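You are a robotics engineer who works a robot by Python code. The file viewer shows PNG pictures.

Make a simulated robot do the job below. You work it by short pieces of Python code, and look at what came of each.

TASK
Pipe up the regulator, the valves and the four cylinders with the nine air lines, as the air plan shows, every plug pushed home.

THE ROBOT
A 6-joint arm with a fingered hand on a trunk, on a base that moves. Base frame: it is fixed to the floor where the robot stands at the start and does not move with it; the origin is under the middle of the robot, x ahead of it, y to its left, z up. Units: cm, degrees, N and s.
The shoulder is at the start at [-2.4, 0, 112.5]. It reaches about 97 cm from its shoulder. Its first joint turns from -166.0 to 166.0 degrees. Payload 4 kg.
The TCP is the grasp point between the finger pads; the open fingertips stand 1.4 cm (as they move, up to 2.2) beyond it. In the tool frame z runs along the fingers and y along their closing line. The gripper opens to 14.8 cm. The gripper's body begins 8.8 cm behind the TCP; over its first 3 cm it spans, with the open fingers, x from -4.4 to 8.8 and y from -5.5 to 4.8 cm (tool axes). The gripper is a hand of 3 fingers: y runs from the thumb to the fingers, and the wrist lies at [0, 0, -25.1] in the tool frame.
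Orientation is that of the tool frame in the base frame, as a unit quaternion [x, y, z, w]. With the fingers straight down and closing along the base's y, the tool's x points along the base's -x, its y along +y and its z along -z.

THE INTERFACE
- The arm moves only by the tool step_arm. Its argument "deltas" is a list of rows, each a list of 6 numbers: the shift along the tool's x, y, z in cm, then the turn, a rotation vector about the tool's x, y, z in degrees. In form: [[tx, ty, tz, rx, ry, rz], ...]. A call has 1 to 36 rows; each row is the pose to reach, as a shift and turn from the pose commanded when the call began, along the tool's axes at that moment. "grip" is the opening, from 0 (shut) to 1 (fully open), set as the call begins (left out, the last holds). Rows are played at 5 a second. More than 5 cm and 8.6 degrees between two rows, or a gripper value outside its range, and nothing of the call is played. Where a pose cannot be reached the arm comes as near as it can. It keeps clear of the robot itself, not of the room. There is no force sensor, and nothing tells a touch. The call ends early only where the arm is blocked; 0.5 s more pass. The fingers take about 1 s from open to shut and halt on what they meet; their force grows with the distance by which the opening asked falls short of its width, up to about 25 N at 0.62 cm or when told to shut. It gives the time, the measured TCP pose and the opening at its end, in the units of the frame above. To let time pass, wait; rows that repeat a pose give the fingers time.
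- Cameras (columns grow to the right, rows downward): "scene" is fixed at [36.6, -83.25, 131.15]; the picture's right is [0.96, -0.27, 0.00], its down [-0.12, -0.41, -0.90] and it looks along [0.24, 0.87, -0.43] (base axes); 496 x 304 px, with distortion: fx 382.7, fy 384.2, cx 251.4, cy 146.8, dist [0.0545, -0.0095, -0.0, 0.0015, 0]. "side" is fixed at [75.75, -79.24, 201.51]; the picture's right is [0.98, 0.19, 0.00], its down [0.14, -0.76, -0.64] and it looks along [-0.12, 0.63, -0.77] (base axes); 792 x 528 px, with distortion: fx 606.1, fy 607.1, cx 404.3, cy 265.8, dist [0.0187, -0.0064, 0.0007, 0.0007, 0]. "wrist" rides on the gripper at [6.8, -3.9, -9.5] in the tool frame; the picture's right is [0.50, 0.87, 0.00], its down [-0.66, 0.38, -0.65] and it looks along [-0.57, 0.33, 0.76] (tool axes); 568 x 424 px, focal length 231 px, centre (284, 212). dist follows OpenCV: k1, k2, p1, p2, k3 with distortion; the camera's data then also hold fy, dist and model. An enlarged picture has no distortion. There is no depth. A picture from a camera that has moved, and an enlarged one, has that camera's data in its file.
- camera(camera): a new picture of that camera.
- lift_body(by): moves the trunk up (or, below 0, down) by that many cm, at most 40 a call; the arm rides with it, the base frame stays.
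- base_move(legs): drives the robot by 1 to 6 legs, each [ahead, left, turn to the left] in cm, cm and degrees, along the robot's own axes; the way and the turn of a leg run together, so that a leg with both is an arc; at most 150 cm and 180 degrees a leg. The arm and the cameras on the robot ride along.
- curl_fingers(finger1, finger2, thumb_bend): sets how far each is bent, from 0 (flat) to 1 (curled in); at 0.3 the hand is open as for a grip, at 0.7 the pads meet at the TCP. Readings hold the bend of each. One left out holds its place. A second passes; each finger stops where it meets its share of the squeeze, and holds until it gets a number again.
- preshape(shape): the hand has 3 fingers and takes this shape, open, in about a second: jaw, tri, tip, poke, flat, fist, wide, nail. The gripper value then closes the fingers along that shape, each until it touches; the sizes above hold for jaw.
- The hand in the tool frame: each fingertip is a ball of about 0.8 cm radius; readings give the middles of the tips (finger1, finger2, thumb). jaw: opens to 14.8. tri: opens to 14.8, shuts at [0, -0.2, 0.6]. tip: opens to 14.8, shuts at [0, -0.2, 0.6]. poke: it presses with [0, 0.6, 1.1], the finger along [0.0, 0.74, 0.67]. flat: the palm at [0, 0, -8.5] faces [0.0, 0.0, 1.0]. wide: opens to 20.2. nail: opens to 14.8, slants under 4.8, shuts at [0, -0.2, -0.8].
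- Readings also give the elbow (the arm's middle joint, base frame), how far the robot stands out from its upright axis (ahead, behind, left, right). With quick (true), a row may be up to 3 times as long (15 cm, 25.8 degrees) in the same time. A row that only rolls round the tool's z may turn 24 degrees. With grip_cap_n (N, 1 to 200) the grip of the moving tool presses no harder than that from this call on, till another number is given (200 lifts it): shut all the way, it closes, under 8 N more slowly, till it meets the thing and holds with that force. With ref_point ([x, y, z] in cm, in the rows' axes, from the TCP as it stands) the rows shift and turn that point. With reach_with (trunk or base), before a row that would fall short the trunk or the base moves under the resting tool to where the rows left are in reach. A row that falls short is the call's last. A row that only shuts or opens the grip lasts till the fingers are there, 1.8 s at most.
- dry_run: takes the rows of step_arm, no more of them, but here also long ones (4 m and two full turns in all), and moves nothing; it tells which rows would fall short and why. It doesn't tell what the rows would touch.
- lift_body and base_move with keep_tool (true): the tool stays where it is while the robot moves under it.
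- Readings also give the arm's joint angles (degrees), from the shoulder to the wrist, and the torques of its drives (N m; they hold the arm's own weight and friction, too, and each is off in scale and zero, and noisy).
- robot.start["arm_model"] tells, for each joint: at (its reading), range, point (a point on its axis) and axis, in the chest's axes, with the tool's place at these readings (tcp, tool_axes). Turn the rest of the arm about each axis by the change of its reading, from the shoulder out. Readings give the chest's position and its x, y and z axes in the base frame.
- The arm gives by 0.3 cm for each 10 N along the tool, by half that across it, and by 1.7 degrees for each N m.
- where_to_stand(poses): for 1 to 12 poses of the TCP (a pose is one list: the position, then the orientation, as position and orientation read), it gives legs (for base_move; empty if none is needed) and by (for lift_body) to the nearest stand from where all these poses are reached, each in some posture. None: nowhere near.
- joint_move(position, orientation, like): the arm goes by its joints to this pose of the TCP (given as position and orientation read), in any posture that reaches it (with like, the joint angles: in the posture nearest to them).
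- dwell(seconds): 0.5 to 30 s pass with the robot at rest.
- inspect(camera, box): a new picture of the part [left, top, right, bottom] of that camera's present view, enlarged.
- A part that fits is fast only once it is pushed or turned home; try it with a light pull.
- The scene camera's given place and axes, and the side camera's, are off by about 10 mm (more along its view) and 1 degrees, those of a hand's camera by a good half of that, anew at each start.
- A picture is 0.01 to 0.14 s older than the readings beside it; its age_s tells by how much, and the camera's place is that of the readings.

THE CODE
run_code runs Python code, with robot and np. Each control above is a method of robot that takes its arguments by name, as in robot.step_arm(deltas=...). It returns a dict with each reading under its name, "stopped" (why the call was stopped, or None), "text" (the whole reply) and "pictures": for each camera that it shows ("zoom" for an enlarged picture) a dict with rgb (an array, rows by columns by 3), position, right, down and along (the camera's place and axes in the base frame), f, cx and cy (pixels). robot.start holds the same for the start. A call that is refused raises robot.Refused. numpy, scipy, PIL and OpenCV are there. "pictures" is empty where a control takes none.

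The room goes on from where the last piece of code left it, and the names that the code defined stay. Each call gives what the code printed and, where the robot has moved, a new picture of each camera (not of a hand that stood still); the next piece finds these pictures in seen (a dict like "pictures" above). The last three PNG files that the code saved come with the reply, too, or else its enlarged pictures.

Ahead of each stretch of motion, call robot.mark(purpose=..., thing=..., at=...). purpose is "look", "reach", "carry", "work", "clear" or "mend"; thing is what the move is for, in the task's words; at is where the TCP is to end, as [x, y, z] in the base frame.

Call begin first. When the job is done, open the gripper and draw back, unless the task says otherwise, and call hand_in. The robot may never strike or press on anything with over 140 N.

Request:
begin()

```text
The code runs in /workdir/runs/start0.
time_s: 0.0
position: [34.31, 4.3, 109.61]
orientation: [0.0, 1.0, 0.0, 0.0]
finger_gap: 14.78
shape: jaw
bend: [0.3, 0.3, 0.3]
fingertips: [[7.09, 4.12, 0.69], [-7.15, 4.12, 0.52], [0.04, -8.25, 0.61]]
joint angles: [-7.3, -4.7, 0.0, 119.1, -1.1, 58.0, -82.2]
joint torques: [0.23, -8.98, -0.09, -8.01, 0.0, -0.13, 0.03]
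elbow: [3.27, 0.18, 149.64]
trunk travel left (down, up): [-27.5, 4.2]
robot x, y, heading: [0.02, 0.04, 0.1]
stands out: [42.6, 27.8, 33.4, 26.0]
chest position: [-5.33, 0.01, 112.94]
chest axes: [[0.9912, 0.0, -0.1322], [0.0, 1.0, 0.0], [0.1322, 0.0, 0.9912]]
at 0 s; pictures: scene, wrist, side
```

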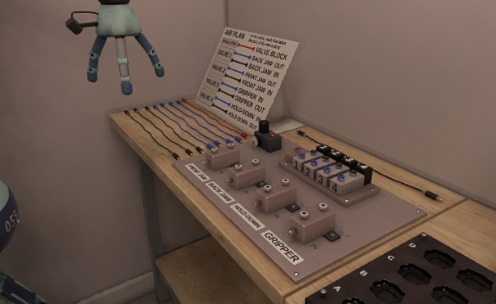

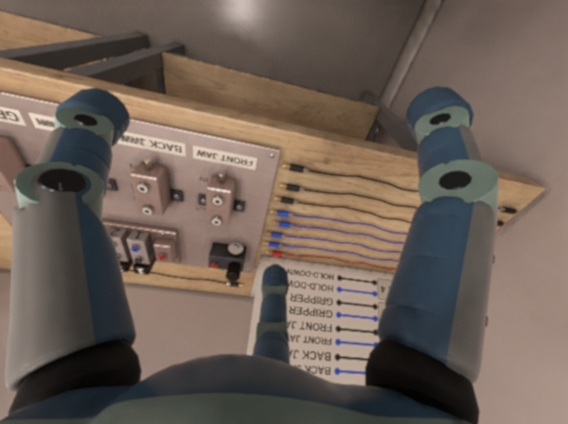

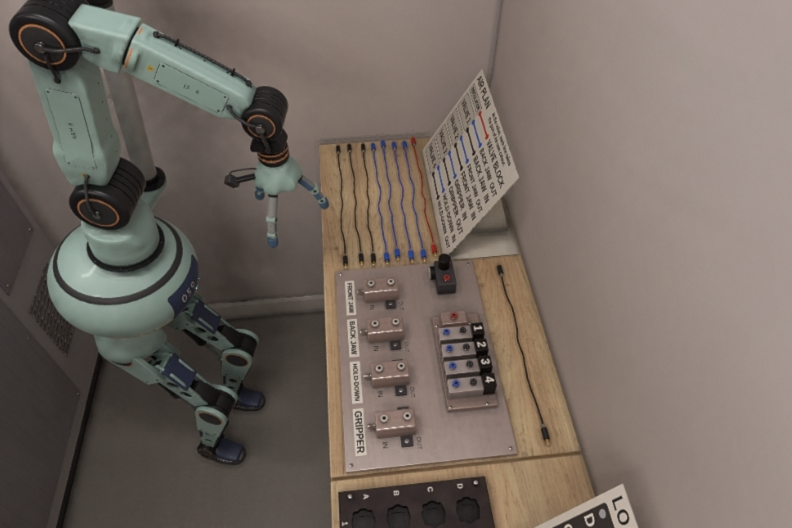

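```python
import json
print(robot.start.keys())
print(robot.start['arm_model'])
print(robot.start['text'])
for k,v in robot.start['pictures'].items():
    print(k,{a:b for a,b in v.items() if a!='rgb'})
r=robot.inspect(camera='scene',box=[190,20,310,140])
r=robot.inspect(camera='side',box=[410,60,530,260])
r=robot.inspect(camera='side',box=[320,240,530,480])
```

```text
dict_keys(['stopped', 'text', 'time_s', 'position', 'orientation', 'finger_gap', 'shape', 'bend', 'fingertips', 'joint angles', 'joint torques', 'elbow', 'trunk travel left (down, up)', 'robot x, y, heading', 'stands out', 'chest position', 'chest axes', 'pictures', 'arm_model'])
{'at': [-7.29, -4.71, 0.0, 119.14, -1.13, 58.04, -82.17], 'range': [[-164.0, 164.0], [-84.0, 118.0], [0.0, 0.0], [2.0, 147.0], [-164.0, 164.0], [-115.0, 115.0], [-172.0, 172.0]], 'point': [[3.0, 0.0, -16.75], [3.0, 0.0, 0.0], [2.09, -0.12, 11.19], [3.71, 0.09, 37.63], [15.26, 1.57, 36.51], [36.48, 4.28, 26.8], [37.41, 4.28, 19.86]], 'axis': [[0.0, 0.0, -1.0], [-0.1269, 0.9919, 0.0], [0.0, 0.0, 0.0], [-0.1269, 0.9919, 0.0], [0.9031, 0.1155, -0.4135], [-0.135, 0.9907, -0.018], [0.1323, 0.0, -0.9912]], 'slides': [False, False, False, False, False, False, False], 'tcp': [39.8, 4.28, 1.95], 'tool_axes': [[-0.9912, 0.0001, -0.1323], [0.0001, 1.0, 0.0], [0.1323, 0.0, -0.9912]]}
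time_s: 0.0
position: [34.31, 4.3, 109.61]
orientation: [0.0, 1.0, 0.0, 0.0]
finger_gap: 14.78
shape: jaw
bend: [0.3, 0.3, 0.3]
fingertips: [[7.09, 4.12, 0.69], [-7.15, 4.12, 0.52], [0.04, -8.25, 0.61]]
joint angles: [-7.3, -4.7, 0.0, 119.1, -1.1, 58.0, -82.2]
joint torques: [0.23, -8.98, -0.09, -8.01, 0.0, -0.13, 0.03]
elbow: [3.27, 0.18, 149.64]
trunk travel left (down, up): [-27.5, 4.2]
robot x, y, heading: [0.02, 0.04, 0.1]
stands out: [42.6, 27.8, 33.4, 26.0]
chest position: [-5.33, 0.01, 112.94]
chest axes: [[0.9912, 0.0, -0.1322], [0.0, 1.0, 0.0], [0.1322, 0.0, 0.9912]]
scene {'position': array([ 36.6 , -83.25, 131.15]), 'right': array([ 0.9626, -0.2709,  0.    ]), 'down': array([-0.1164, -0.4138, -0.9029]), 'along': array([ 0.2445,  0.8691, -0.4299]), 'f': 382.7, 'cx': 251.4, 'cy': 146.8, 'fy': 384.2, 'dist': array([ 0.0545, -0.0095, -0.    ,  0.0015,  0.    ]), 'model': 'radial', 'age_s': 0.108}
wrist {'position': array([ 27.6 ,   0.26, 118.94]), 'right': array([-0.5006,  0.8657,  0.001 ]), 'down': array([0.6553, 0.3783, 0.6539]), 'along': array([ 0.5656,  0.328 , -0.7566]), 'f': 230.6, 'cx': 284.0, 'cy': 212.0, 'age_s': 0.103}
side {'position': array([ 75.75, -79.24, 201.51]), 'right': array([0.9825, 0.1861, 0.    ]), 'down': array([ 0.1435, -0.7577, -0.6367]), 'along': array([-0.1185,  0.6256, -0.7711]), 'f': 606.1, 'cx': 404.3, 'cy': 265.8, 'fy': 607.1, 'dist': array([ 0.0187, -0.0064,  0.0007,  0.0007,  0.    ]), 'model': 'radial', 'age_s': 0.105}
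at 0 s; pictures: 002_zoom.png, 003_zoom.png, 004_zoom.png
```

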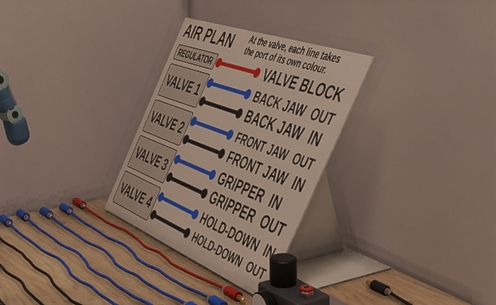

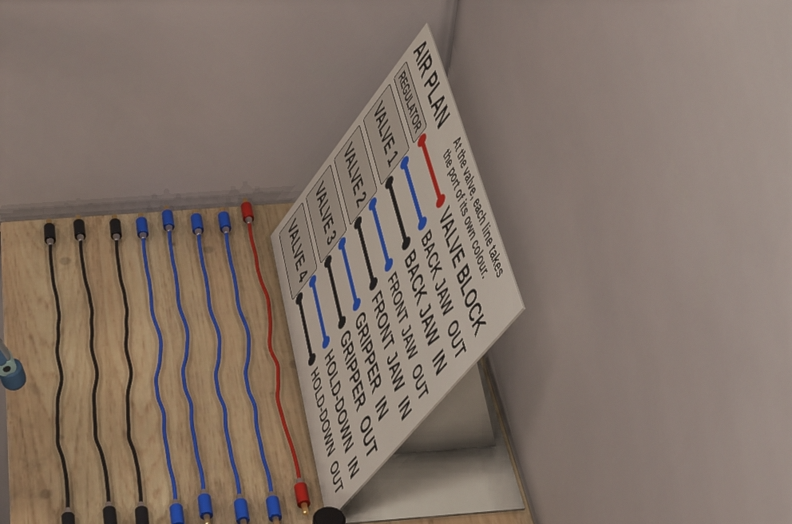

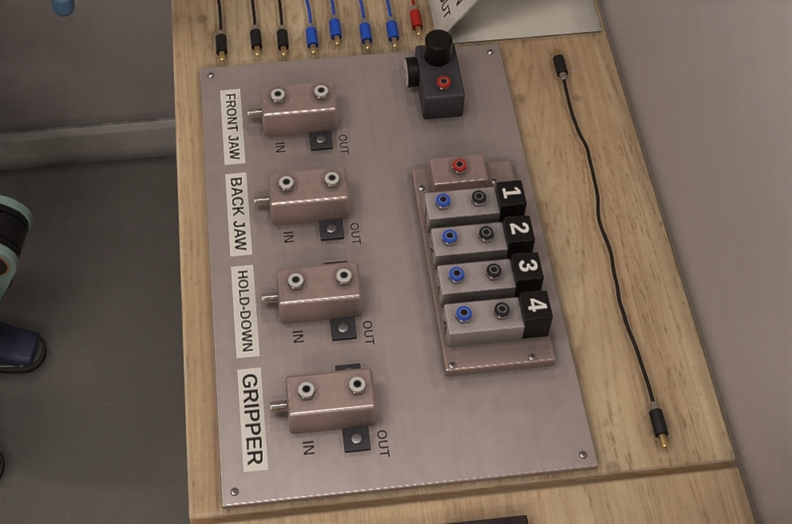

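```python
from PIL import Image
def zoom(cam,box,name=None):
    r=robot.inspect(camera=cam,box=box)
    p=r['pictures']['zoom']
    if name: Image.fromarray(p['rgb']).save(name)
    return p
z1=zoom('side',[330,220,462,308],'a.png')
z2=zoom('side',[325,120,457,208],'b.png')
z3=zoom('scene',[160,110,290,190],'c.png')
print({a:b for a,b in z1.items() if a!='rgb'})
```

```text
{'position': array([ 75.75, -79.24, 201.51]), 'right': array([0.9825, 0.1861, 0.    ]), 'down': array([ 0.1435, -0.7577, -0.6367]), 'along': array([-0.1185,  0.6256, -0.7711]), 'f': 3613.0, 'cx': 445.5, 'cy': 272.7, 'age_s': 0.105}
at 0 s; pictures: a.png, b.png, c.png
```

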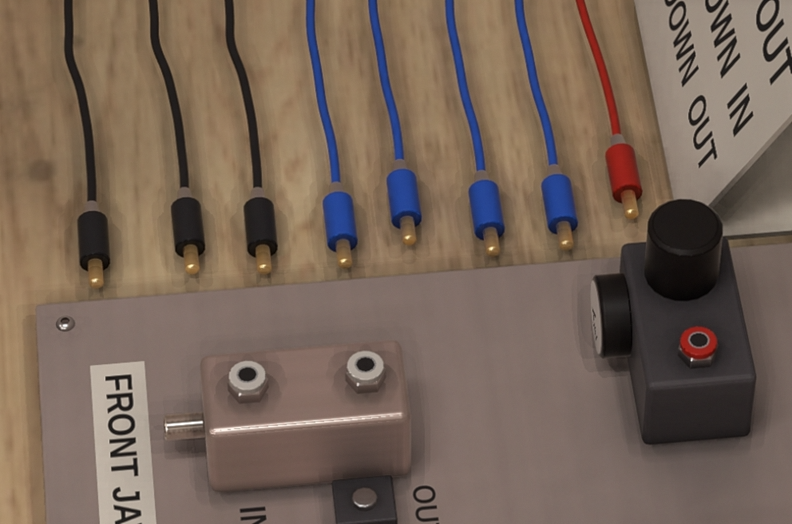

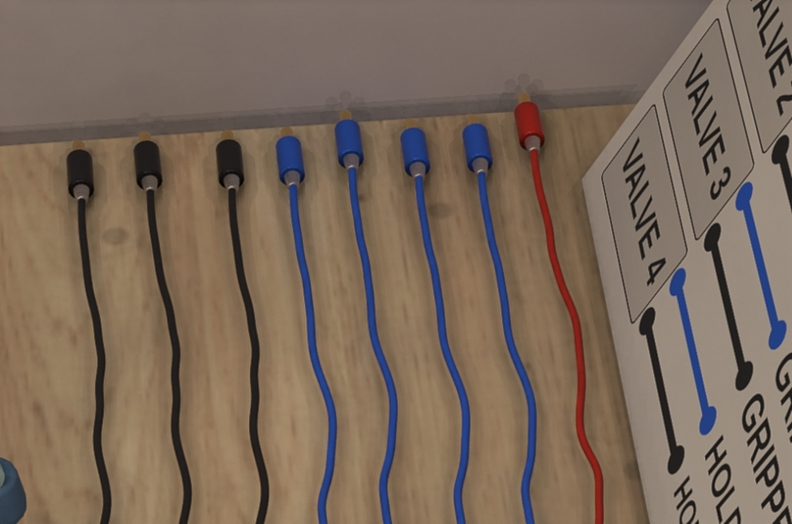

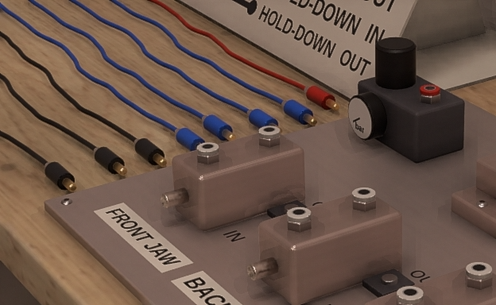

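```python
import cv2, time
def camd(p): return {a:b for a,b in p.items() if a!='rgb'}
SZ={'scene':(496,304),'side':(792,528),'wrist':(568,424)}
t=time.time()
zs=[]
for box in ([320,240,452,328],[420,240,552,328],[330,310,462,398],[420,310,552,398],[330,390,462,478],[440,380,572,468]):
    zs.append(zoom('side',box))
    print(camd(zs[-1])['f'],camd(zs[-1])['cx'],camd(zs[-1])['cy'])
print(time.time()-t)
Image.fromarray(zs[2]['rgb']).save('a.png');Image.fromarray(zs[3]['rgb']).save('b.png');Image.fromarray(zs[4]['rgb']).save('c.png')
import os; print(os.listdir('.'))
```

```text
3613.0 504.8 153.6
3613.0 -90.4 153.6
3619.7 445.6 -263.6
3616.4 -90.6 -262.9
3629.9 445.7 -741.7
3619.7 -209.7 -678.8
11.107019186019897
['now.json', '.link', '.new', 'a.png', '.mark', 'c.png', '.shown', 'printed.txt', 'pics', 'b.png']
at 0 s; pictures: a.png, b.png, c.png
```

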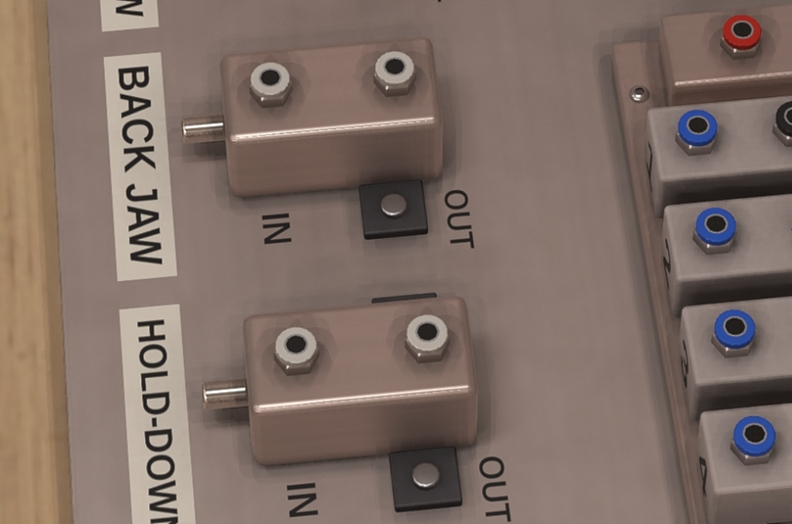

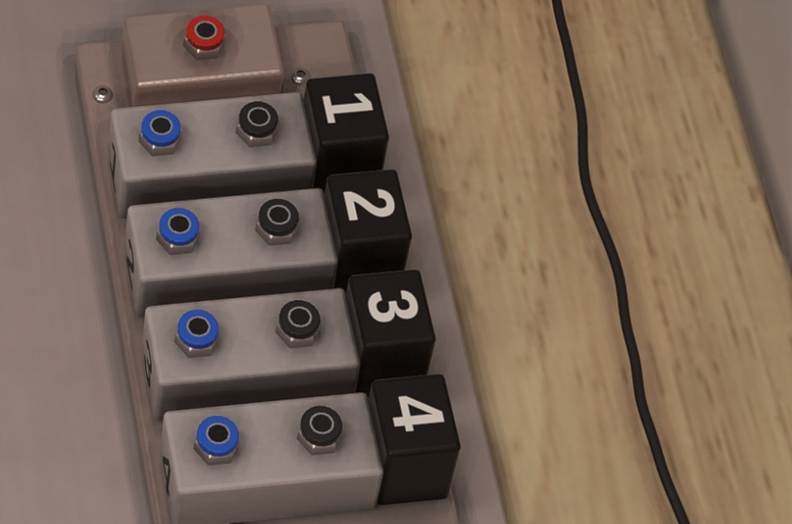

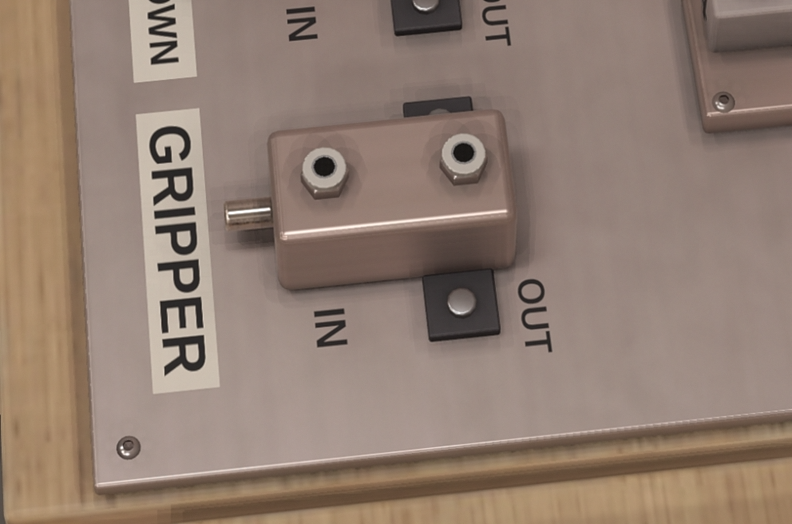

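```python
side_zs=zs+[z1,z2]
def mosaic(zl,f=None):
    f=f or zl[0]['f']
    ext=[]
    for z in zl:
        h,w=z['rgb'].shape[:2]; s=f/z['f']
        ext.append([(-z['cx'])*s,(-z['cy'])*s,(w-z['cx'])*s,(h-z['cy'])*s])
    ext=np.array(ext); x0,y0=np.floor(ext[:,:2].min(0)); x1,y1=np.ceil(ext[:,2:].max(0))
    W,H=int(x1-x0),int(y1-y0); out=np.zeros((H,W,3),np.uint8)
    for z in zl:
        s=f/z['f']
        M=np.array([[s,0,-z['cx']*s-x0+0.5*s-0.5],[0,s,-z['cy']*s-y0+0.5*s-0.5]])
        im=cv2.warpAffine(z['rgb'],M,(W,H),flags=cv2.INTER_CUBIC)
        m=cv2.warpAffine(np.ones(z['rgb'].shape[:2],np.uint8),M,(W,H),flags=cv2.INTER_NEAREST)
        m=cv2.erode(m,np.ones((5,5),np.uint8))>0
        out[m]=im[m]
    d=camd(zl[0]); d.update(f=f,cx=-x0,cy=-y0,rgb=out); return d
scz=[]
for box in ([195,120,278,171],[205,155,288,206],[265,180,348,231],[280,140,363,191],[245,110,328,161],[160,115,243,166],[110,90,193,141],[170,90,253,141],[255,225,338,276],[370,175,453,226]):
    scz.append(zoom('scene',box))
MS=mosaic(scz); print(MS['rgb'].shape,camd(MS))
Image.fromarray(MS['rgb']).save('a.png')
```

```text
(1106, 2033, 3) {'position': array([ 36.6 , -83.25, 131.15]), 'right': array([ 0.9626, -0.2709,  0.    ]), 'down': array([-0.1164, -0.4138, -0.9029]), 'along': array([ 0.2445,  0.8691, -0.4299]), 'f': 2289.4, 'cx': np.float64(842.0), 'cy': np.float64(339.0), 'age_s': 0.108}
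at 0 s; pictures: none, as the robot has not moved
```

View /workdir/runs/start0/a.png

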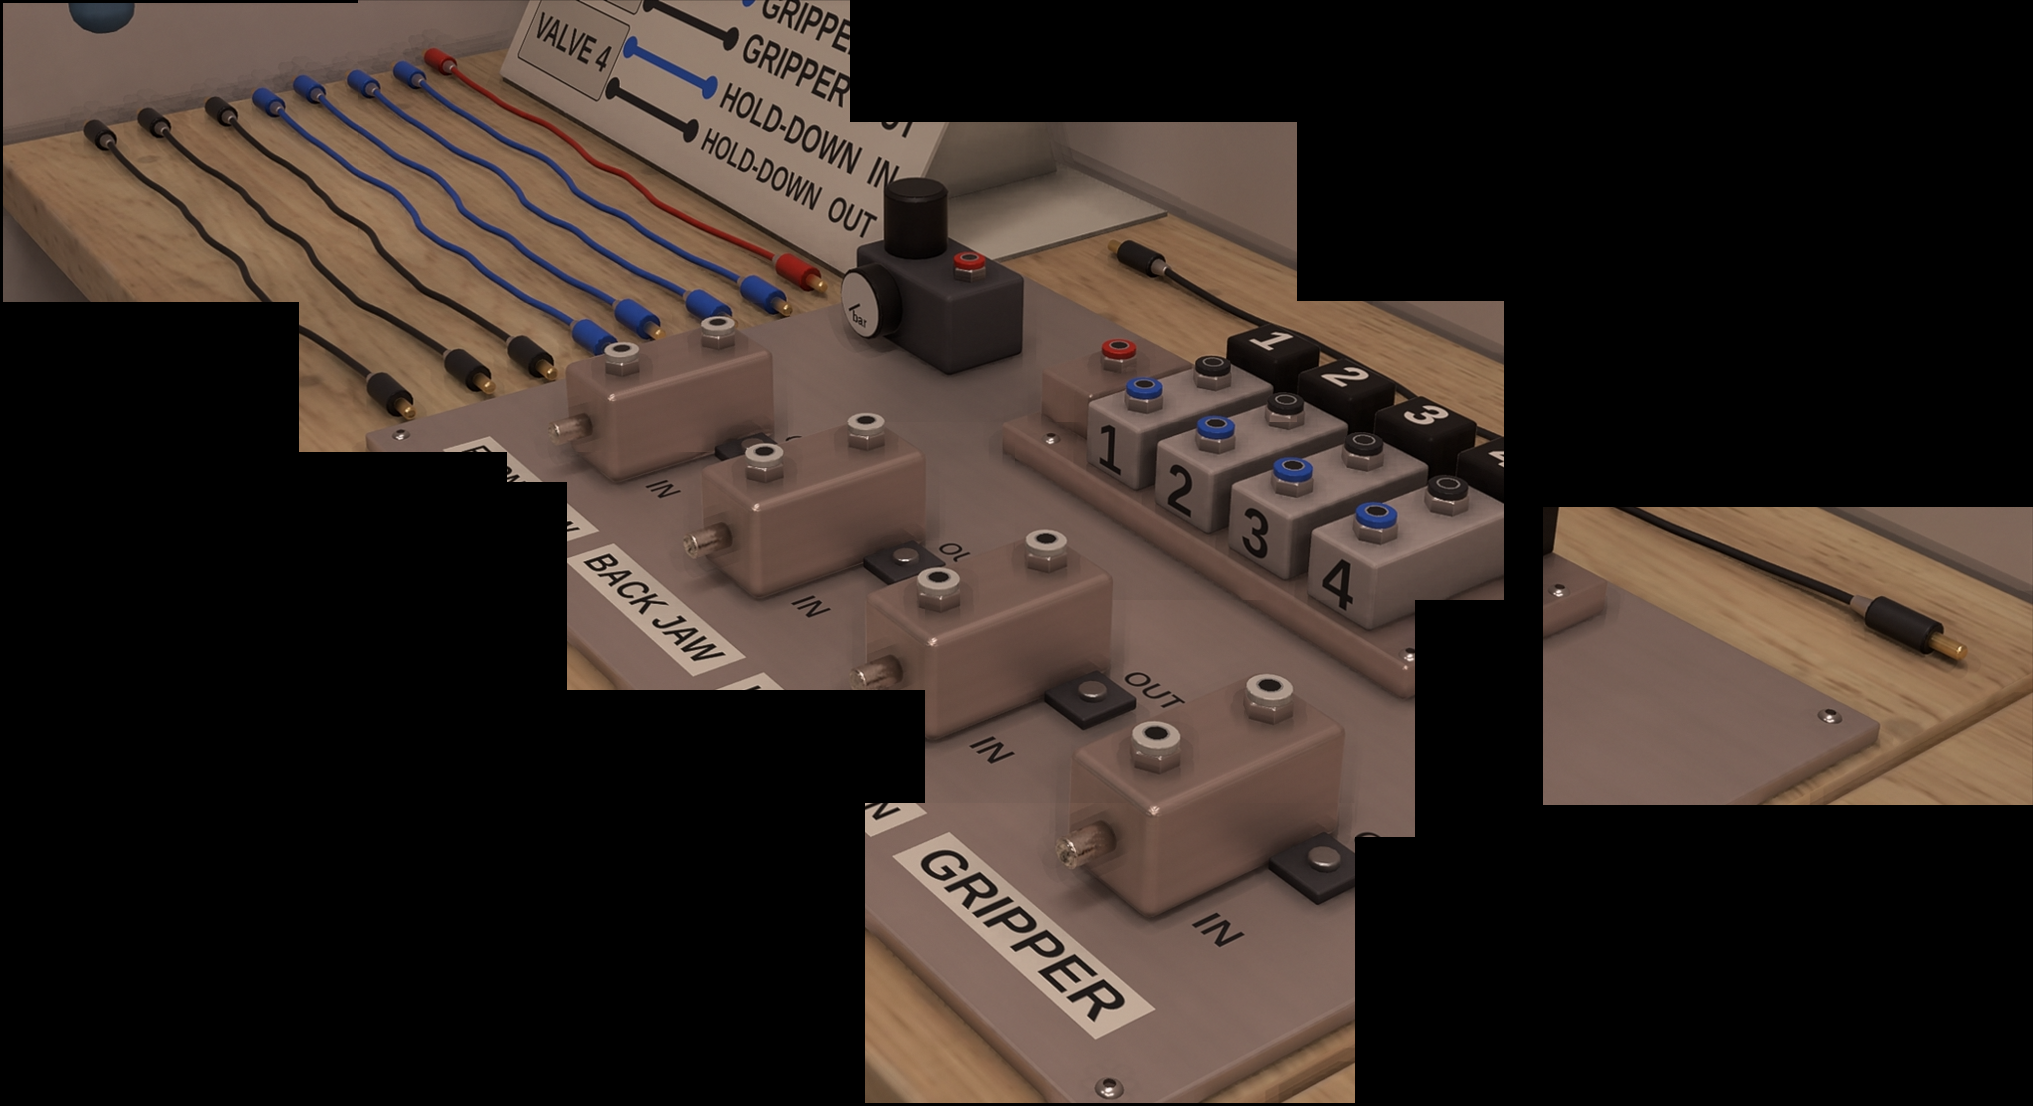

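```python
for box in ([420,120,552,208],[330,170,462,258],[440,200,572,288],[470,300,602,388]):
    side_zs.append(zoom('side',box))
MD=mosaic(side_zs,3613.0); print(MD['rgb'].shape,camd(MD))
Image.fromarray(MD['rgb']).save('side0.png'); Image.fromarray(MS['rgb']).save('scene0.png')
wz=[]
for y in (130,195,260):
  for x in (90,175,260):
    wz.append(zoom('wrist',[x,y,x+95,y+71]))
MW=mosaic(wz); print(MW['rgb'].shape,camd(MW))
Image.fromarray(MW['rgb']).save('wrist0.png')
```

```text
(2127, 1684, 3) {'position': array([ 75.75, -79.24, 201.51]), 'right': array([0.9825, 0.1861, 0.    ]), 'down': array([ 0.1435, -0.7577, -0.6367]), 'along': array([-0.1185,  0.6256, -0.7711]), 'f': 3613.0, 'cx': np.float64(505.0), 'cy': np.float64(867.0), 'age_s': 0.105}
(1201, 1584, 3) {'position': array([ 27.6 ,   0.26, 118.94]), 'right': array([-0.5006,  0.8657,  0.001 ]), 'down': array([0.6553, 0.3783, 0.6539]), 'along': array([ 0.5656,  0.328 , -0.7566]), 'f': 1377.1, 'cx': np.float64(1159.0), 'cy': np.float64(490.0), 'age_s': 0.103}
at 0 s; pictures: wrist0.png
```

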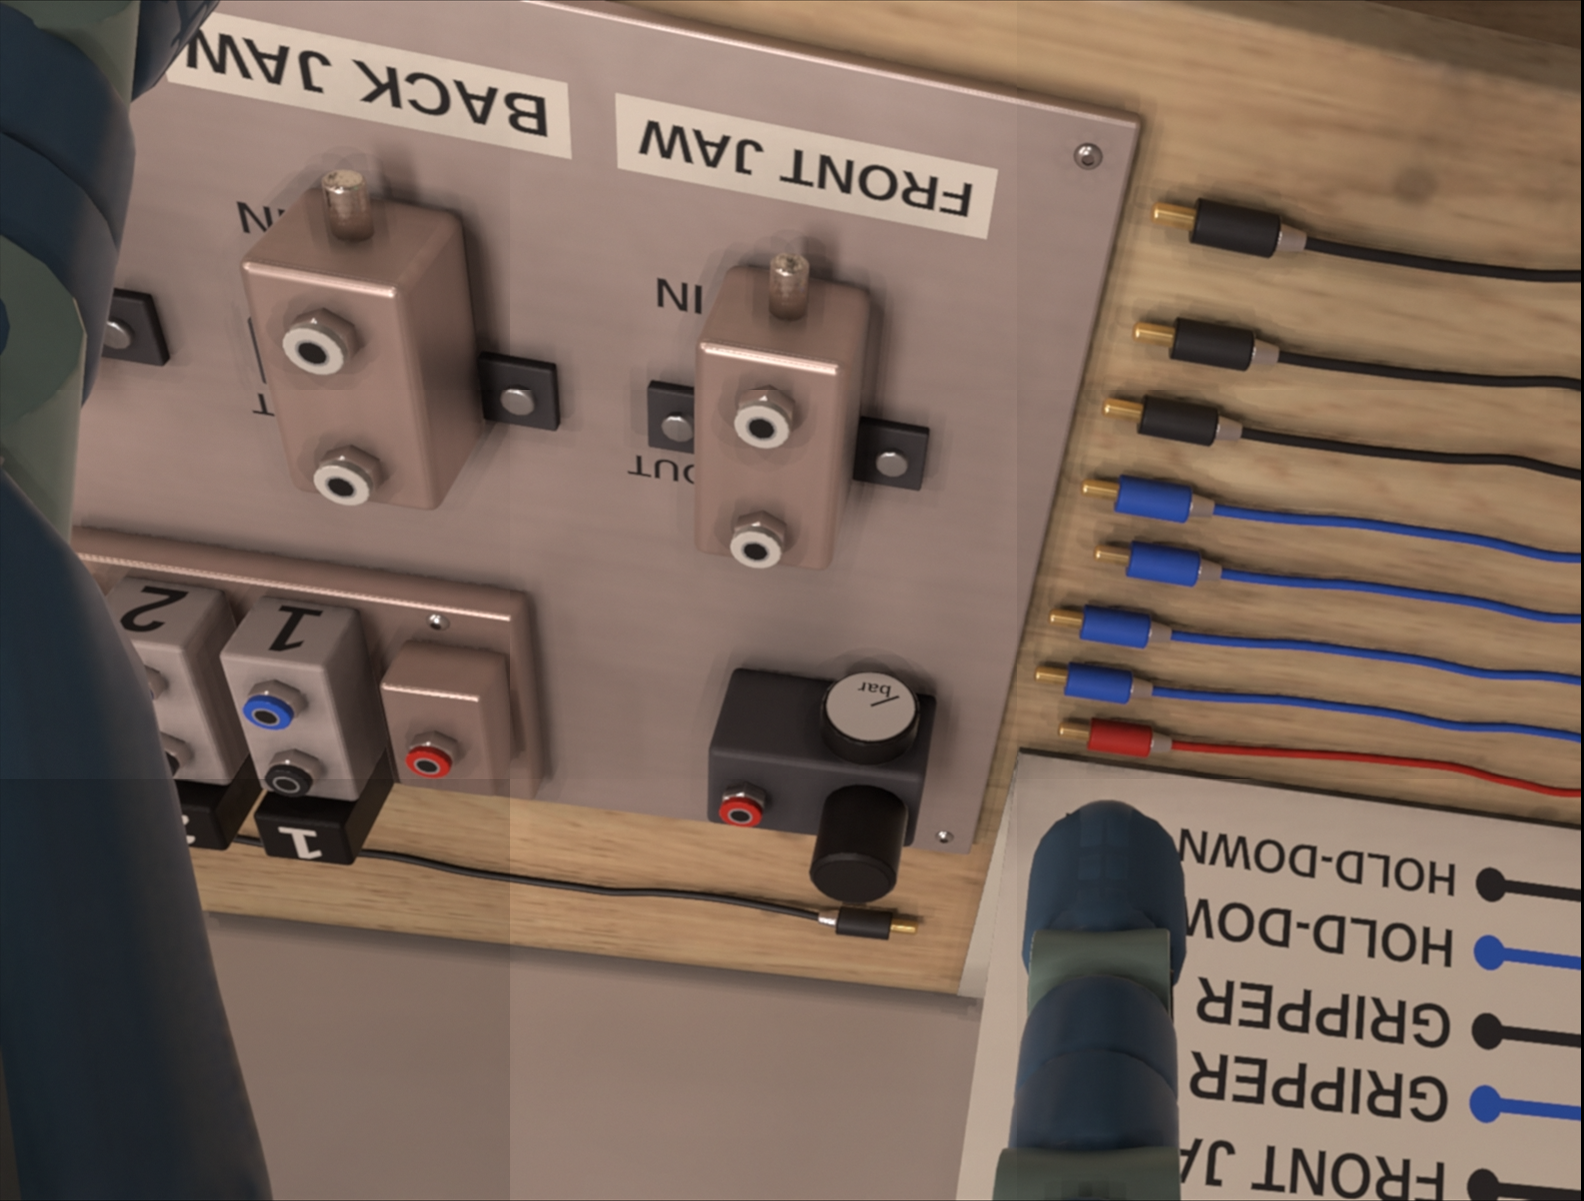

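View /workdir/runs/start0/side0.png

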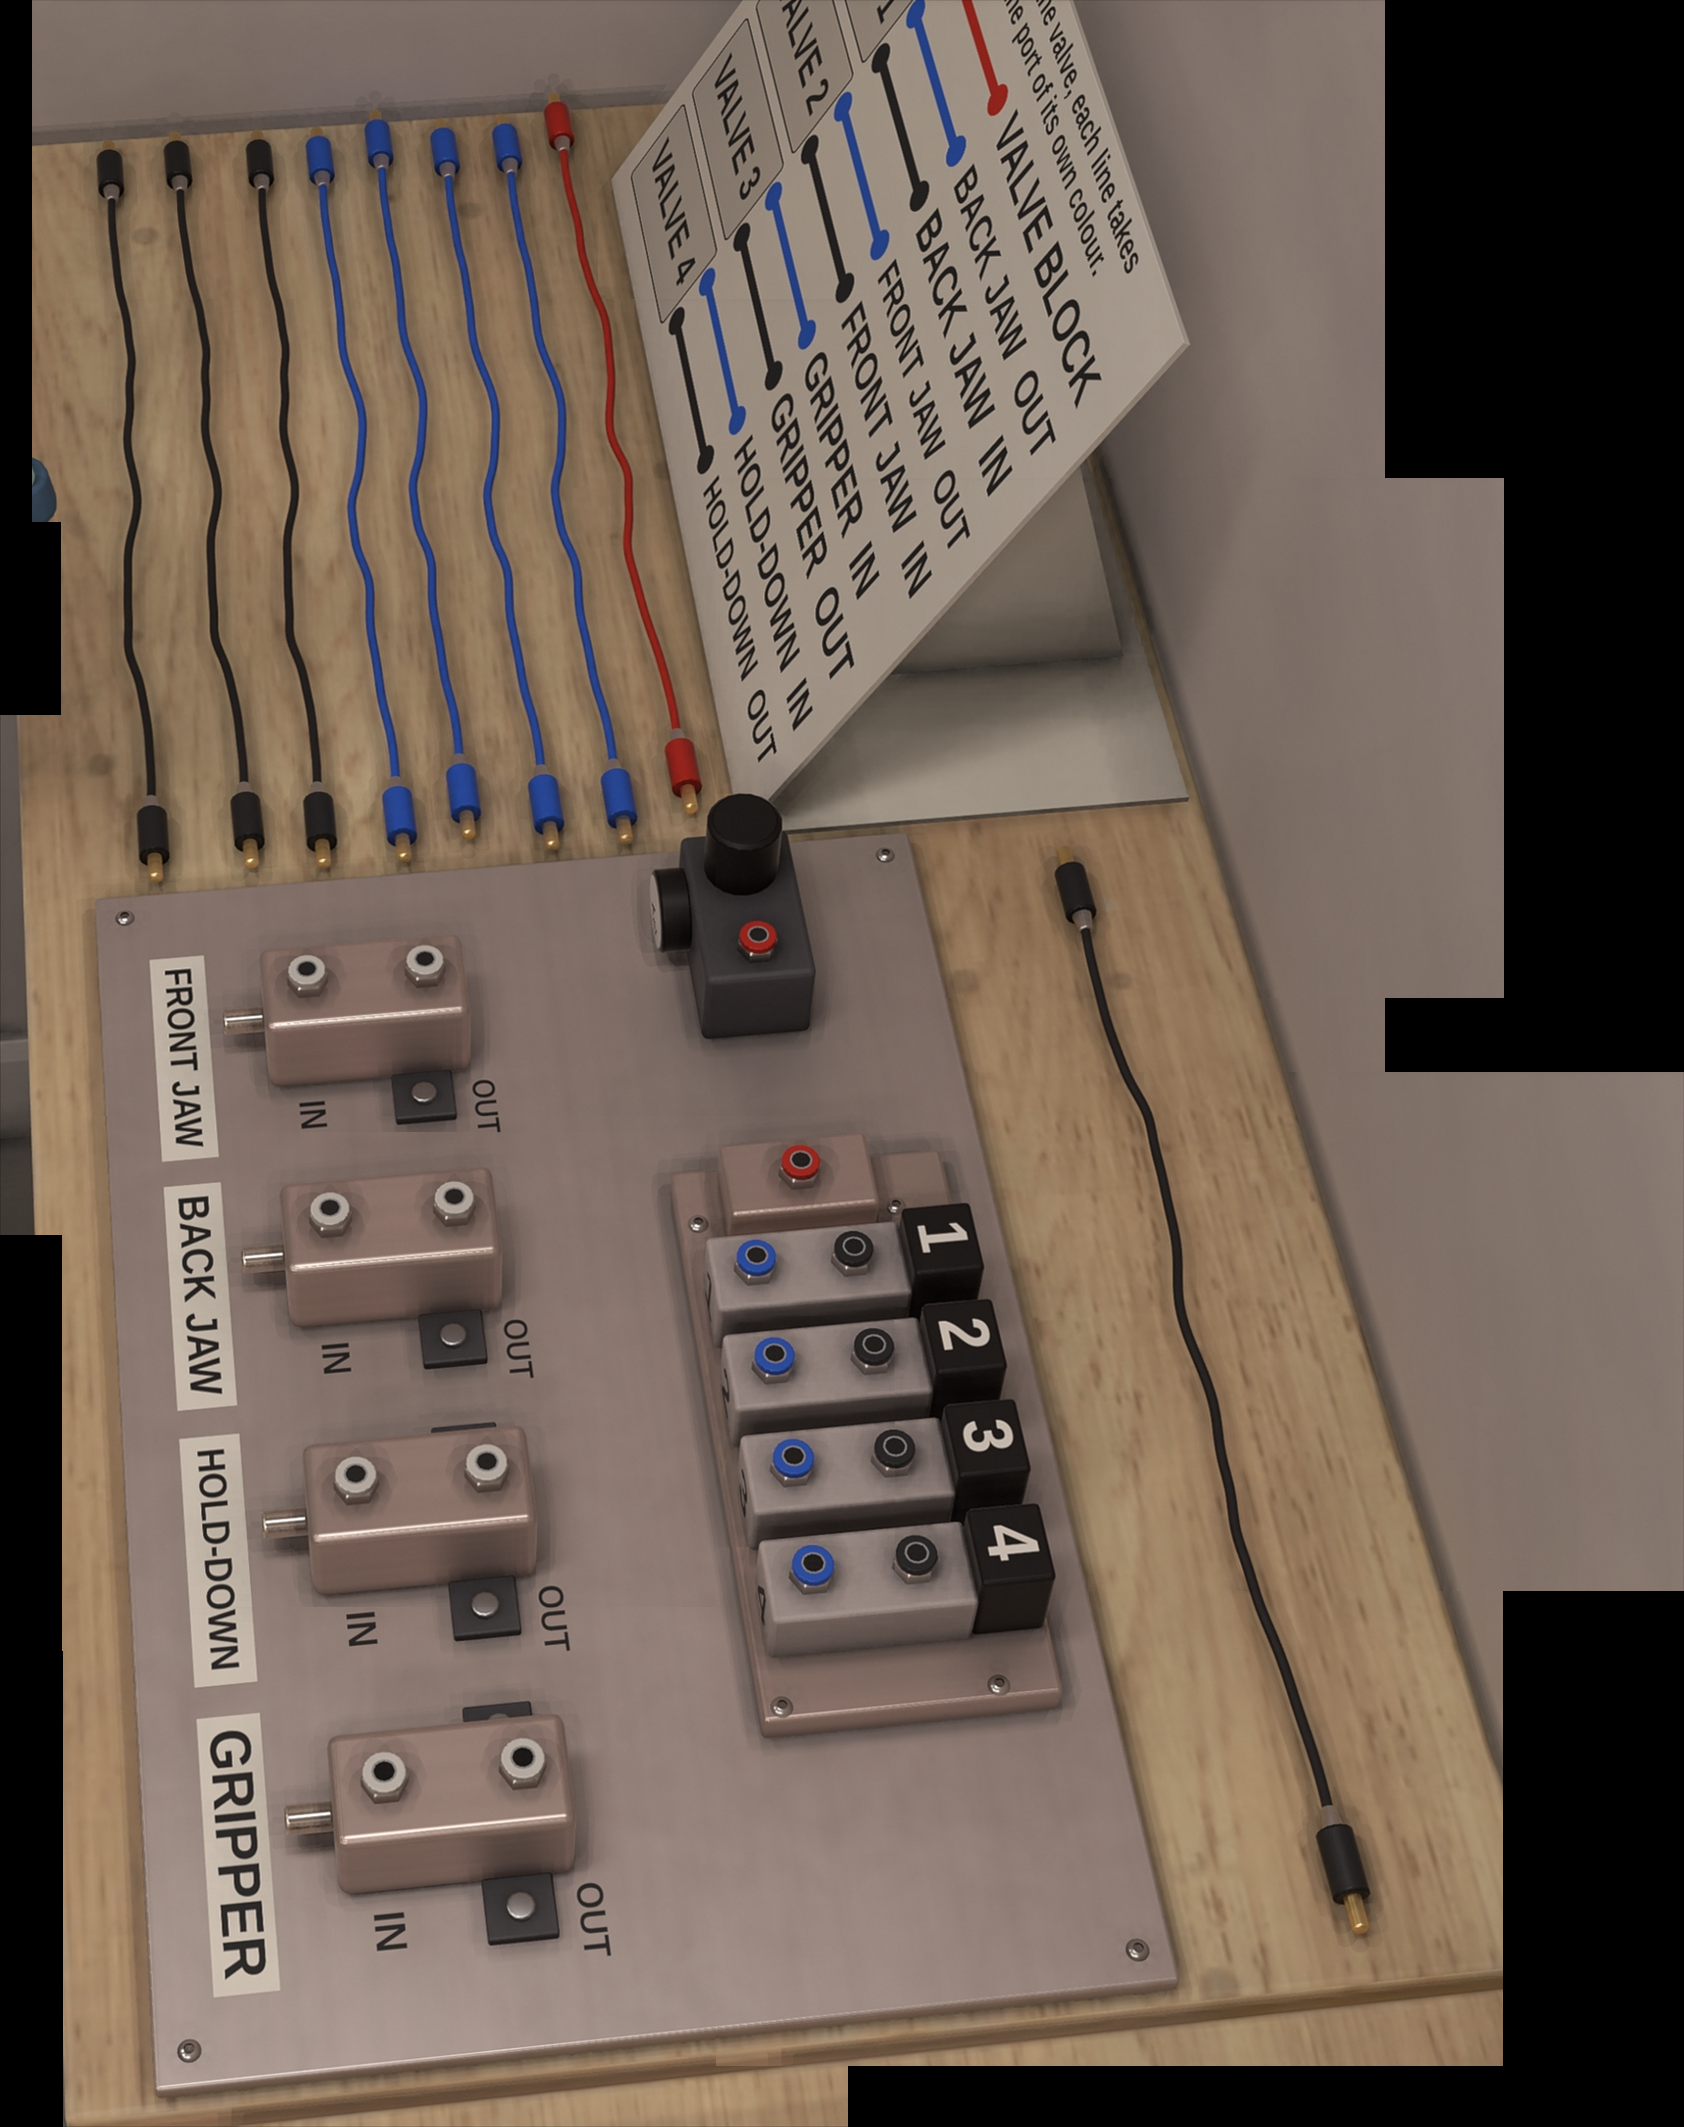

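View /workdir/runs/start0/wrist0.png

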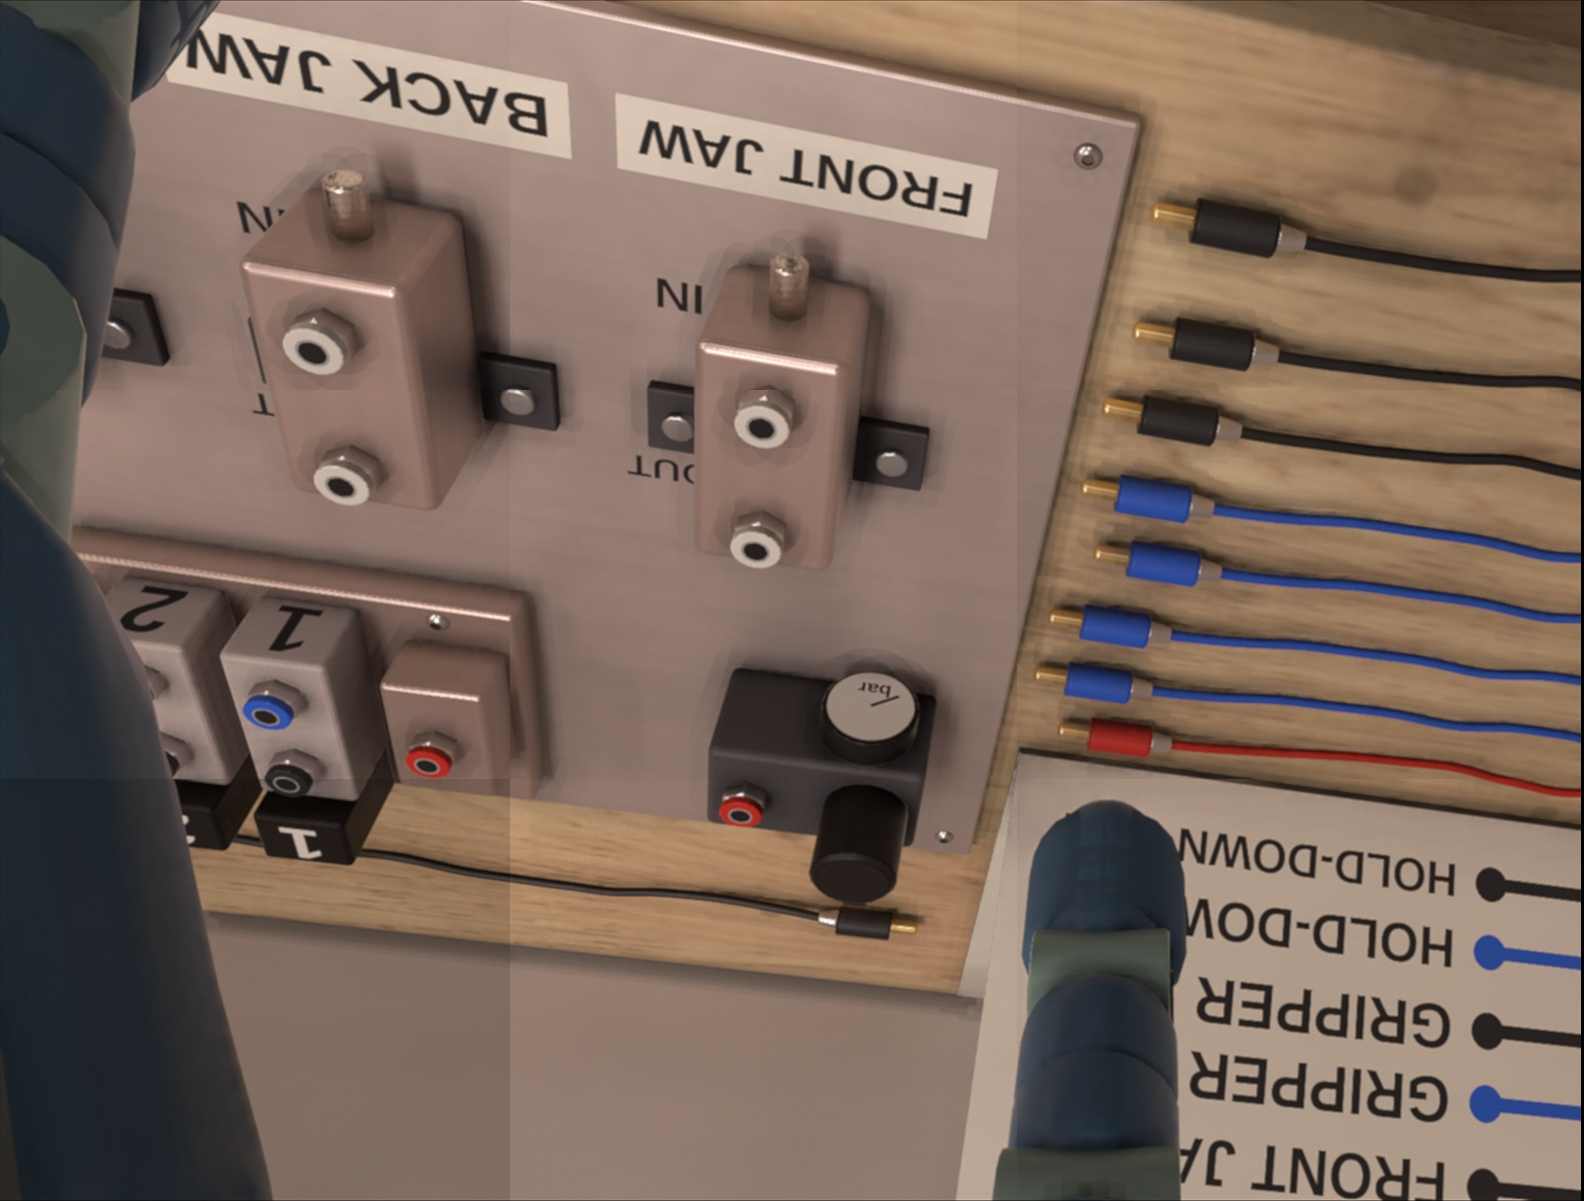

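```python
from scipy.spatial.transform import Rotation as Rot
from scipy.optimize import least_squares
from scipy import ndimage as ndi
np.set_printoptions(precision=3,suppress=True,linewidth=160)
def camR(p):
    M=np.array([p['right'],p['down'],p['along']],float).T
    u,_,vt=np.linalg.svd(M); return u@vt
def hole(img,uv,r=13):
    g=img.astype(float).max(2); u,v=int(uv[0]),int(uv[1])
    w=g[v-r:v+r+1,u-r:u+r+1]
    gs=ndi.gaussian_filter(w,0.6)
    c=gs[r-2:r+3,r-2:r+3].min()
    yy,xx=np.mgrid[-r:r+1,-r:r+1]
    best=None
    for th in (0.45,):
        hi=np.percentile(gs[(np.hypot(xx,yy)<r)],90)
        lab,n=ndi.label(gs<c+th*(hi-c))
        l=lab[r,r]
        if l==0: return np.array(uv,float)+.5,0
        m=lab==l
        return np.array([u+xx[m].mean()+.5,v+yy[m].mean()+.5]),m.sum()
px={'side':{'FJI':(307,968),'FJO':(425,958),'BJI':(329,1207),'BJO':(454,1196),'HDI':(356,1473),'HDO':(486,1461),'GRI':(384,1771),'GRO':(522,1757),'REG':(758,934),'VB':(801,1160),'V1b':(756,1255),'V1k':(854,1246),'V2b':(774,1353),'V2k':(874,1345),'V3b':(793,1455),'V3k':(895,1446),'V4b':(813,1562),'V4k':(917,1552)},
'scene':{'FJI':(622,350),'FJO':(718,324),'BJI':(764,452),'BJO':(866,422),'HDI':(938,577),'HDO':(1046,540),'GRI':(1156,733),'GRO':(1269,685),'REG':(969,259),'VB':(1119,346),'V1b':(1144,384),'V1k':(1212,363),'V2b':(1216,423),'V2k':(1286,401),'V3b':(1293,466),'V3k':(1363,441),'V4b':(1376,511),'V4k':(1447,484)},
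'wrist':{'FJI':(761,427),'FJO':(755,551),'BJI':(312,351),'BJO':(342,487),'REG':(739,815),'VB':(426,765),'V1b':(266,716),'V1k':(286,784)}}
MM={'side':MD,'scene':MS,'wrist':MW}
obs0={}
for c in px:
    for k,uv in px[c].items():
        p,a=hole(MM[c]['rgb'],uv,r=16 if c=='wrist' else 13)
        d=p-np.array(uv)-.5
        print(c,k,p,a,d)
        if np.abs(d).max()>1.6 or a>450: p=np.array(uv)+.5
        obs0[(c,k)]=p
scr={'side':{'S1':(124,917),'S2':(885,854),'S3':(189,2050),'S4':(1137,1949),'S5':(698,1223)},'scene':{'S1':(401,434),'S3':(1109,1084),'S4':(1829,714),'S5':(1052,437)},'wrist':{'S1':(1087,156),'S2':(944,836),'S5':(437,621)}}
for c in scr:
    for k,uv in scr[c].items(): obs0[(c,k)]=np.array(uv)+.5
```

```text
side FJI [306.848 968.823] 201 [-0.652  0.323]
side FJO [424.945 958.835] 200 [-0.555  0.335]
side BJI [ 329.921 1207.645] 235 [0.421 0.145]
side BJO [ 454.349 1196.435] 232 [-0.151 -0.065]
side HDI [ 355.796 1473.821] 274 [-0.704  0.321]
side HDO [ 486.875 1461.395] 275 [ 0.375 -0.105]
side GRI [ 384.215 1771.165] 316 [-0.285 -0.335]
side GRO [ 522.879 1757.318] 314 [ 0.379 -0.182]
side REG [758.317 934.411] 180 [-0.183 -0.089]
side VB [ 801.094 1159.732] 207 [-0.406 -0.768]
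side V1b [ 756.714 1255.094] 229 [ 0.214 -0.406]
side V1k [ 854.123 1246.196] 207 [-0.377 -0.304]
side V2b [ 774.748 1353.34 ] 238 [ 0.248 -0.16 ]
side V2k [ 874.317 1344.258] 219 [-0.183 -1.242]
side V3b [ 793.787 1455.799] 254 [0.287 0.299]
side V3k [ 895.178 1446.191] 233 [-0.322 -0.309]
side V4b [ 813.485 1562.862] 268 [-0.015  0.362]
side V4k [ 916.792 1552.628] 250 [-0.708  0.128]
scene FJI [621.689 348.426] 95 [-0.811 -2.074]
scene FJO [717.702 322.155] 84 [-0.798 -2.345]
scene BJI [764.226 451.315] 135 [-0.274 -1.185]
scene BJO [865.936 420.081] 117 [-0.564 -2.419]
scene HDI [938.749 577.02 ] 173 [ 0.249 -0.48 ]
scene HDO [1046.185  538.531] 162 [-0.315 -1.969]
scene GRI [1156.344  733.119] 244 [-0.156 -0.381]
scene GRO [1269.714  685.397] 224 [ 0.214 -0.103]
scene REG [969.629 257.258] 62 [ 0.129 -2.242]
scene VB [1119.162  345.113] 80 [-0.338 -1.387]
scene V1b [1144.521  384.111] 95 [ 0.021 -0.389]
scene V1k [1212.692  366.822] 510 [0.192 3.322]
scene V2b [1216.232  423.098] 112 [-0.268 -0.402]
scene V2k [1286.025  399.575] 80 [-0.475 -1.925]
scene V3b [1293.433  465.158] 120 [-0.067 -1.342]
scene V3k [1364.052  439.938] 96 [ 0.552 -1.562]
scene V4b [1376.712  510.985] 132 [ 0.212 -0.515]
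scene V4k [1448.383  483.393] 103 [ 0.883 -1.107]
wrist FJI [761.381 428.865] 403 [-0.119  1.365]
wrist FJO [755.385 551.682] 313 [-0.115  0.182]
wrist BJI [312.299 353.217] 467 [-0.201  1.717]
wrist BJO [340.881 487.362] 362 [-1.619 -0.138]
wrist REG [740.193 816.273] 163 [0.693 0.773]
wrist VB [427.063 766.437] 174 [0.563 0.937]
wrist V1b [265.822 717.273] 211 [-0.678  0.773]
wrist V1k [286.507 784.829] 143 [0.007 0.329]
at 0 s; pictures: none, as the robot has not moved
```

```python
for c in px:
    for k,uv in px[c].items():
        p,a=hole(MM[c]['rgb'],uv,r=16 if c=='wrist' else 13)
        if (c,k)==('scene','V1k'): p=np.array([1212.7,362.0])
        obs0[(c,k)]=p
# observations stored as normalised coords
OBS=[]  # (cam, key, xn, yn, f, toolpose or None)
def norm(m,uv): return np.array([(uv[0]-m['cx'])/m['f'],(uv[1]-m['cy'])/m['f']])
def pose_of(r): return np.array(r['position'],float),Rot.from_quat(r['orientation']).as_matrix()
P0,R0=pose_of(robot.start)
NOM={c:(np.array(MM[c]['position'],float),camR(MM[c])) for c in MM}
print('wrist in tool',R0.T@(NOM['wrist'][0]-P0),R0.T@NOM['wrist'][1])
def tri(rays):
    A=np.zeros((3,3));b=np.zeros(3)
    for o,d in rays:
        d=d/np.linalg.norm(d);Q=np.eye(3)-np.outer(d,d);A+=Q;b+=Q@o
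    return np.linalg.solve(A,b)
keys=sorted({k for c,k in obs0})
X0={k:tri([(NOM[c][0],NOM[c][1]@np.r_[norm(MM[c],obs0[(c,k)]),1]) for c in MM if (c,k) in obs0]) for k in keys}
cams=['scene','side','wrist']
def res(x):
    out=[]
    C={c:(NOM[c][0]+x[6*i:6*i+3],NOM[c][1]@Rot.from_rotvec(np.radians(x[6*i+3:6*i+6])).as_matrix()) for i,c in enumerate(cams)}
    X=dict(zip(keys,x[18:].reshape(-1,3)))
    for (c,k),uv in obs0.items():
        q=C[c][1].T@(X[k]-C[c][0]); out+=list((q[:2]/q[2]-norm(MM[c],uv))*MM[c]['f']/(0.4 if k[0]!='S' else 1.2))
    for i,c in enumerate(cams):
        s=0.55 if c=='wrist' else 1
        out+=list(x[6*i:6*i+3]/(0.7*s))+list(x[6*i+3:6*i+6]/(0.6*s))
    for g in (['FJI','FJO','BJI','BJO','HDI','HDO','GRI','GRO'],['V%d%s'%(i,s) for i in (1,2,3,4) for s in 'bk'],['S1','S2','S3','S4']):
        z=np.array([X[k][2] for k in g]); out+=list((z-z.mean())/0.02)
    return np.array(out)
s=least_squares(res,np.r_[np.zeros(18),np.array([X0[k] for k in keys]).ravel()])
print(s.x[:18].reshape(3,6),np.sqrt(np.mean(s.fun**2)))
XX=dict(zip(keys,s.x[18:].reshape(-1,3)))
for k in keys: print(k,XX[k],X0[k])
CAM={c:(NOM[c][0]+s.x[6*i:6*i+3],NOM[c][1]@Rot.from_rotvec(np.radians(s.x[6*i+3:6*i+6])).as_matrix()) for i,c in enumerate(cams)}
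def ray(c,uv,m=None): m=m or MM[c]; return CAM[c][0],CAM[c][1]@np.r_[norm(m,uv),1]
def onz(r,z): o,d=r; return o+d*(z-o[2])/d[2]
for nm,a,b,c in [('k1 tip',(155,878),(409,412),(1156,212)),('k2 tip',(251,865),(488,387),(1135,330)),('red tip',(690,808),(821,286),(1060,730)),('k4 near tip',(1359,1928),(1961,653),None),('k4 far tip',(1063,850),(1111,245),(916,927)),('knob',(744,820),(916,188),(853,876)),('sign corner',(1188,798),(1166,214),None)]:
    rr=[ray('side',a),ray('scene',b)]+([ray('wrist',c)] if c else [])
    print(nm,tri(rr))
```

```text
wrist in tool [ 6.71 -4.04 -9.33] [[ 0.501 -0.655 -0.566]
 [ 0.866  0.378  0.328]
 [-0.001 -0.654  0.757]]
[[ 0.806  0.887 -0.946  0.862  0.181  0.768]
 [ 0.139 -0.768  0.082 -0.309 -0.13  -0.232]
 [-0.286 -0.036  0.261 -0.185 -0.088  0.084]] 0.37778952626540446
BJI [55.477 -8.201 90.694] [55.169 -7.543 90.364]
BJO [59.867 -6.851 90.698] [59.584 -6.192 90.362]
FJI [52.158  2.439 90.706] [51.845  3.08  90.298]
FJO [56.542  3.789 90.71 ] [56.252  4.44  90.301]
GRI [ 62.14  -29.557  90.703] [ 62.166 -27.593  88.778]
GRO [ 66.525 -28.204  90.704] [ 66.652 -26.352  88.972]
HDI [ 58.813 -18.883  90.693] [ 58.68  -16.323  88.405]
HDO [ 63.2   -17.525  90.698] [ 63.2   -15.089  88.592]
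REG [69.065  7.538 90.614] [68.852  8.216 90.182]
S1 [43.235  7.228 85.81 ] [42.914  7.958 85.107]
S2 [73.307 16.519 85.805] [73.285 17.065 86.054]
S3 [ 57.352 -38.074  85.814] [ 57.284 -36.255  83.444]
S4 [ 87.456 -28.749  85.813] [ 87.838 -27.547  84.773]
S5 [68.689 -3.954 87.144] [68.487 -3.319 86.764]
V1b [71.205 -7.336 90.817] [70.998 -6.679 90.481]
V1k [74.629 -6.277 90.821] [74.442 -5.622 90.482]
V2b [ 72.45  -11.336  90.822] [72.662 -8.976 88.965]
V2k [ 75.887 -10.281  90.821] [76.167 -7.99  89.057]
V3b [ 73.702 -15.332  90.823] [ 73.943 -13.192  89.106]
V3k [ 77.132 -14.274  90.821] [ 77.433 -12.201  89.199]
V4b [ 74.949 -19.337  90.816] [ 75.217 -17.405  89.235]
V4k [ 78.377 -18.279  90.825] [ 78.693 -16.421  89.355]
VB [72.183 -2.443 90.222] [71.98 -1.79 89.86]
k1 tip [43.846  9.671 85.61 ]
k2 tip [47.549 11.092 85.623]
red tip [64.921 17.575 85.655]
k4 near tip [ 94.697 -26.517  85.59 ]
k4 far tip [80.542 18.357 85.559]
knob [67.78  11.534 92.557]
sign corner [85.488 22.656 85.063]
at 0 s; pictures: none, as the robot has not moved
```

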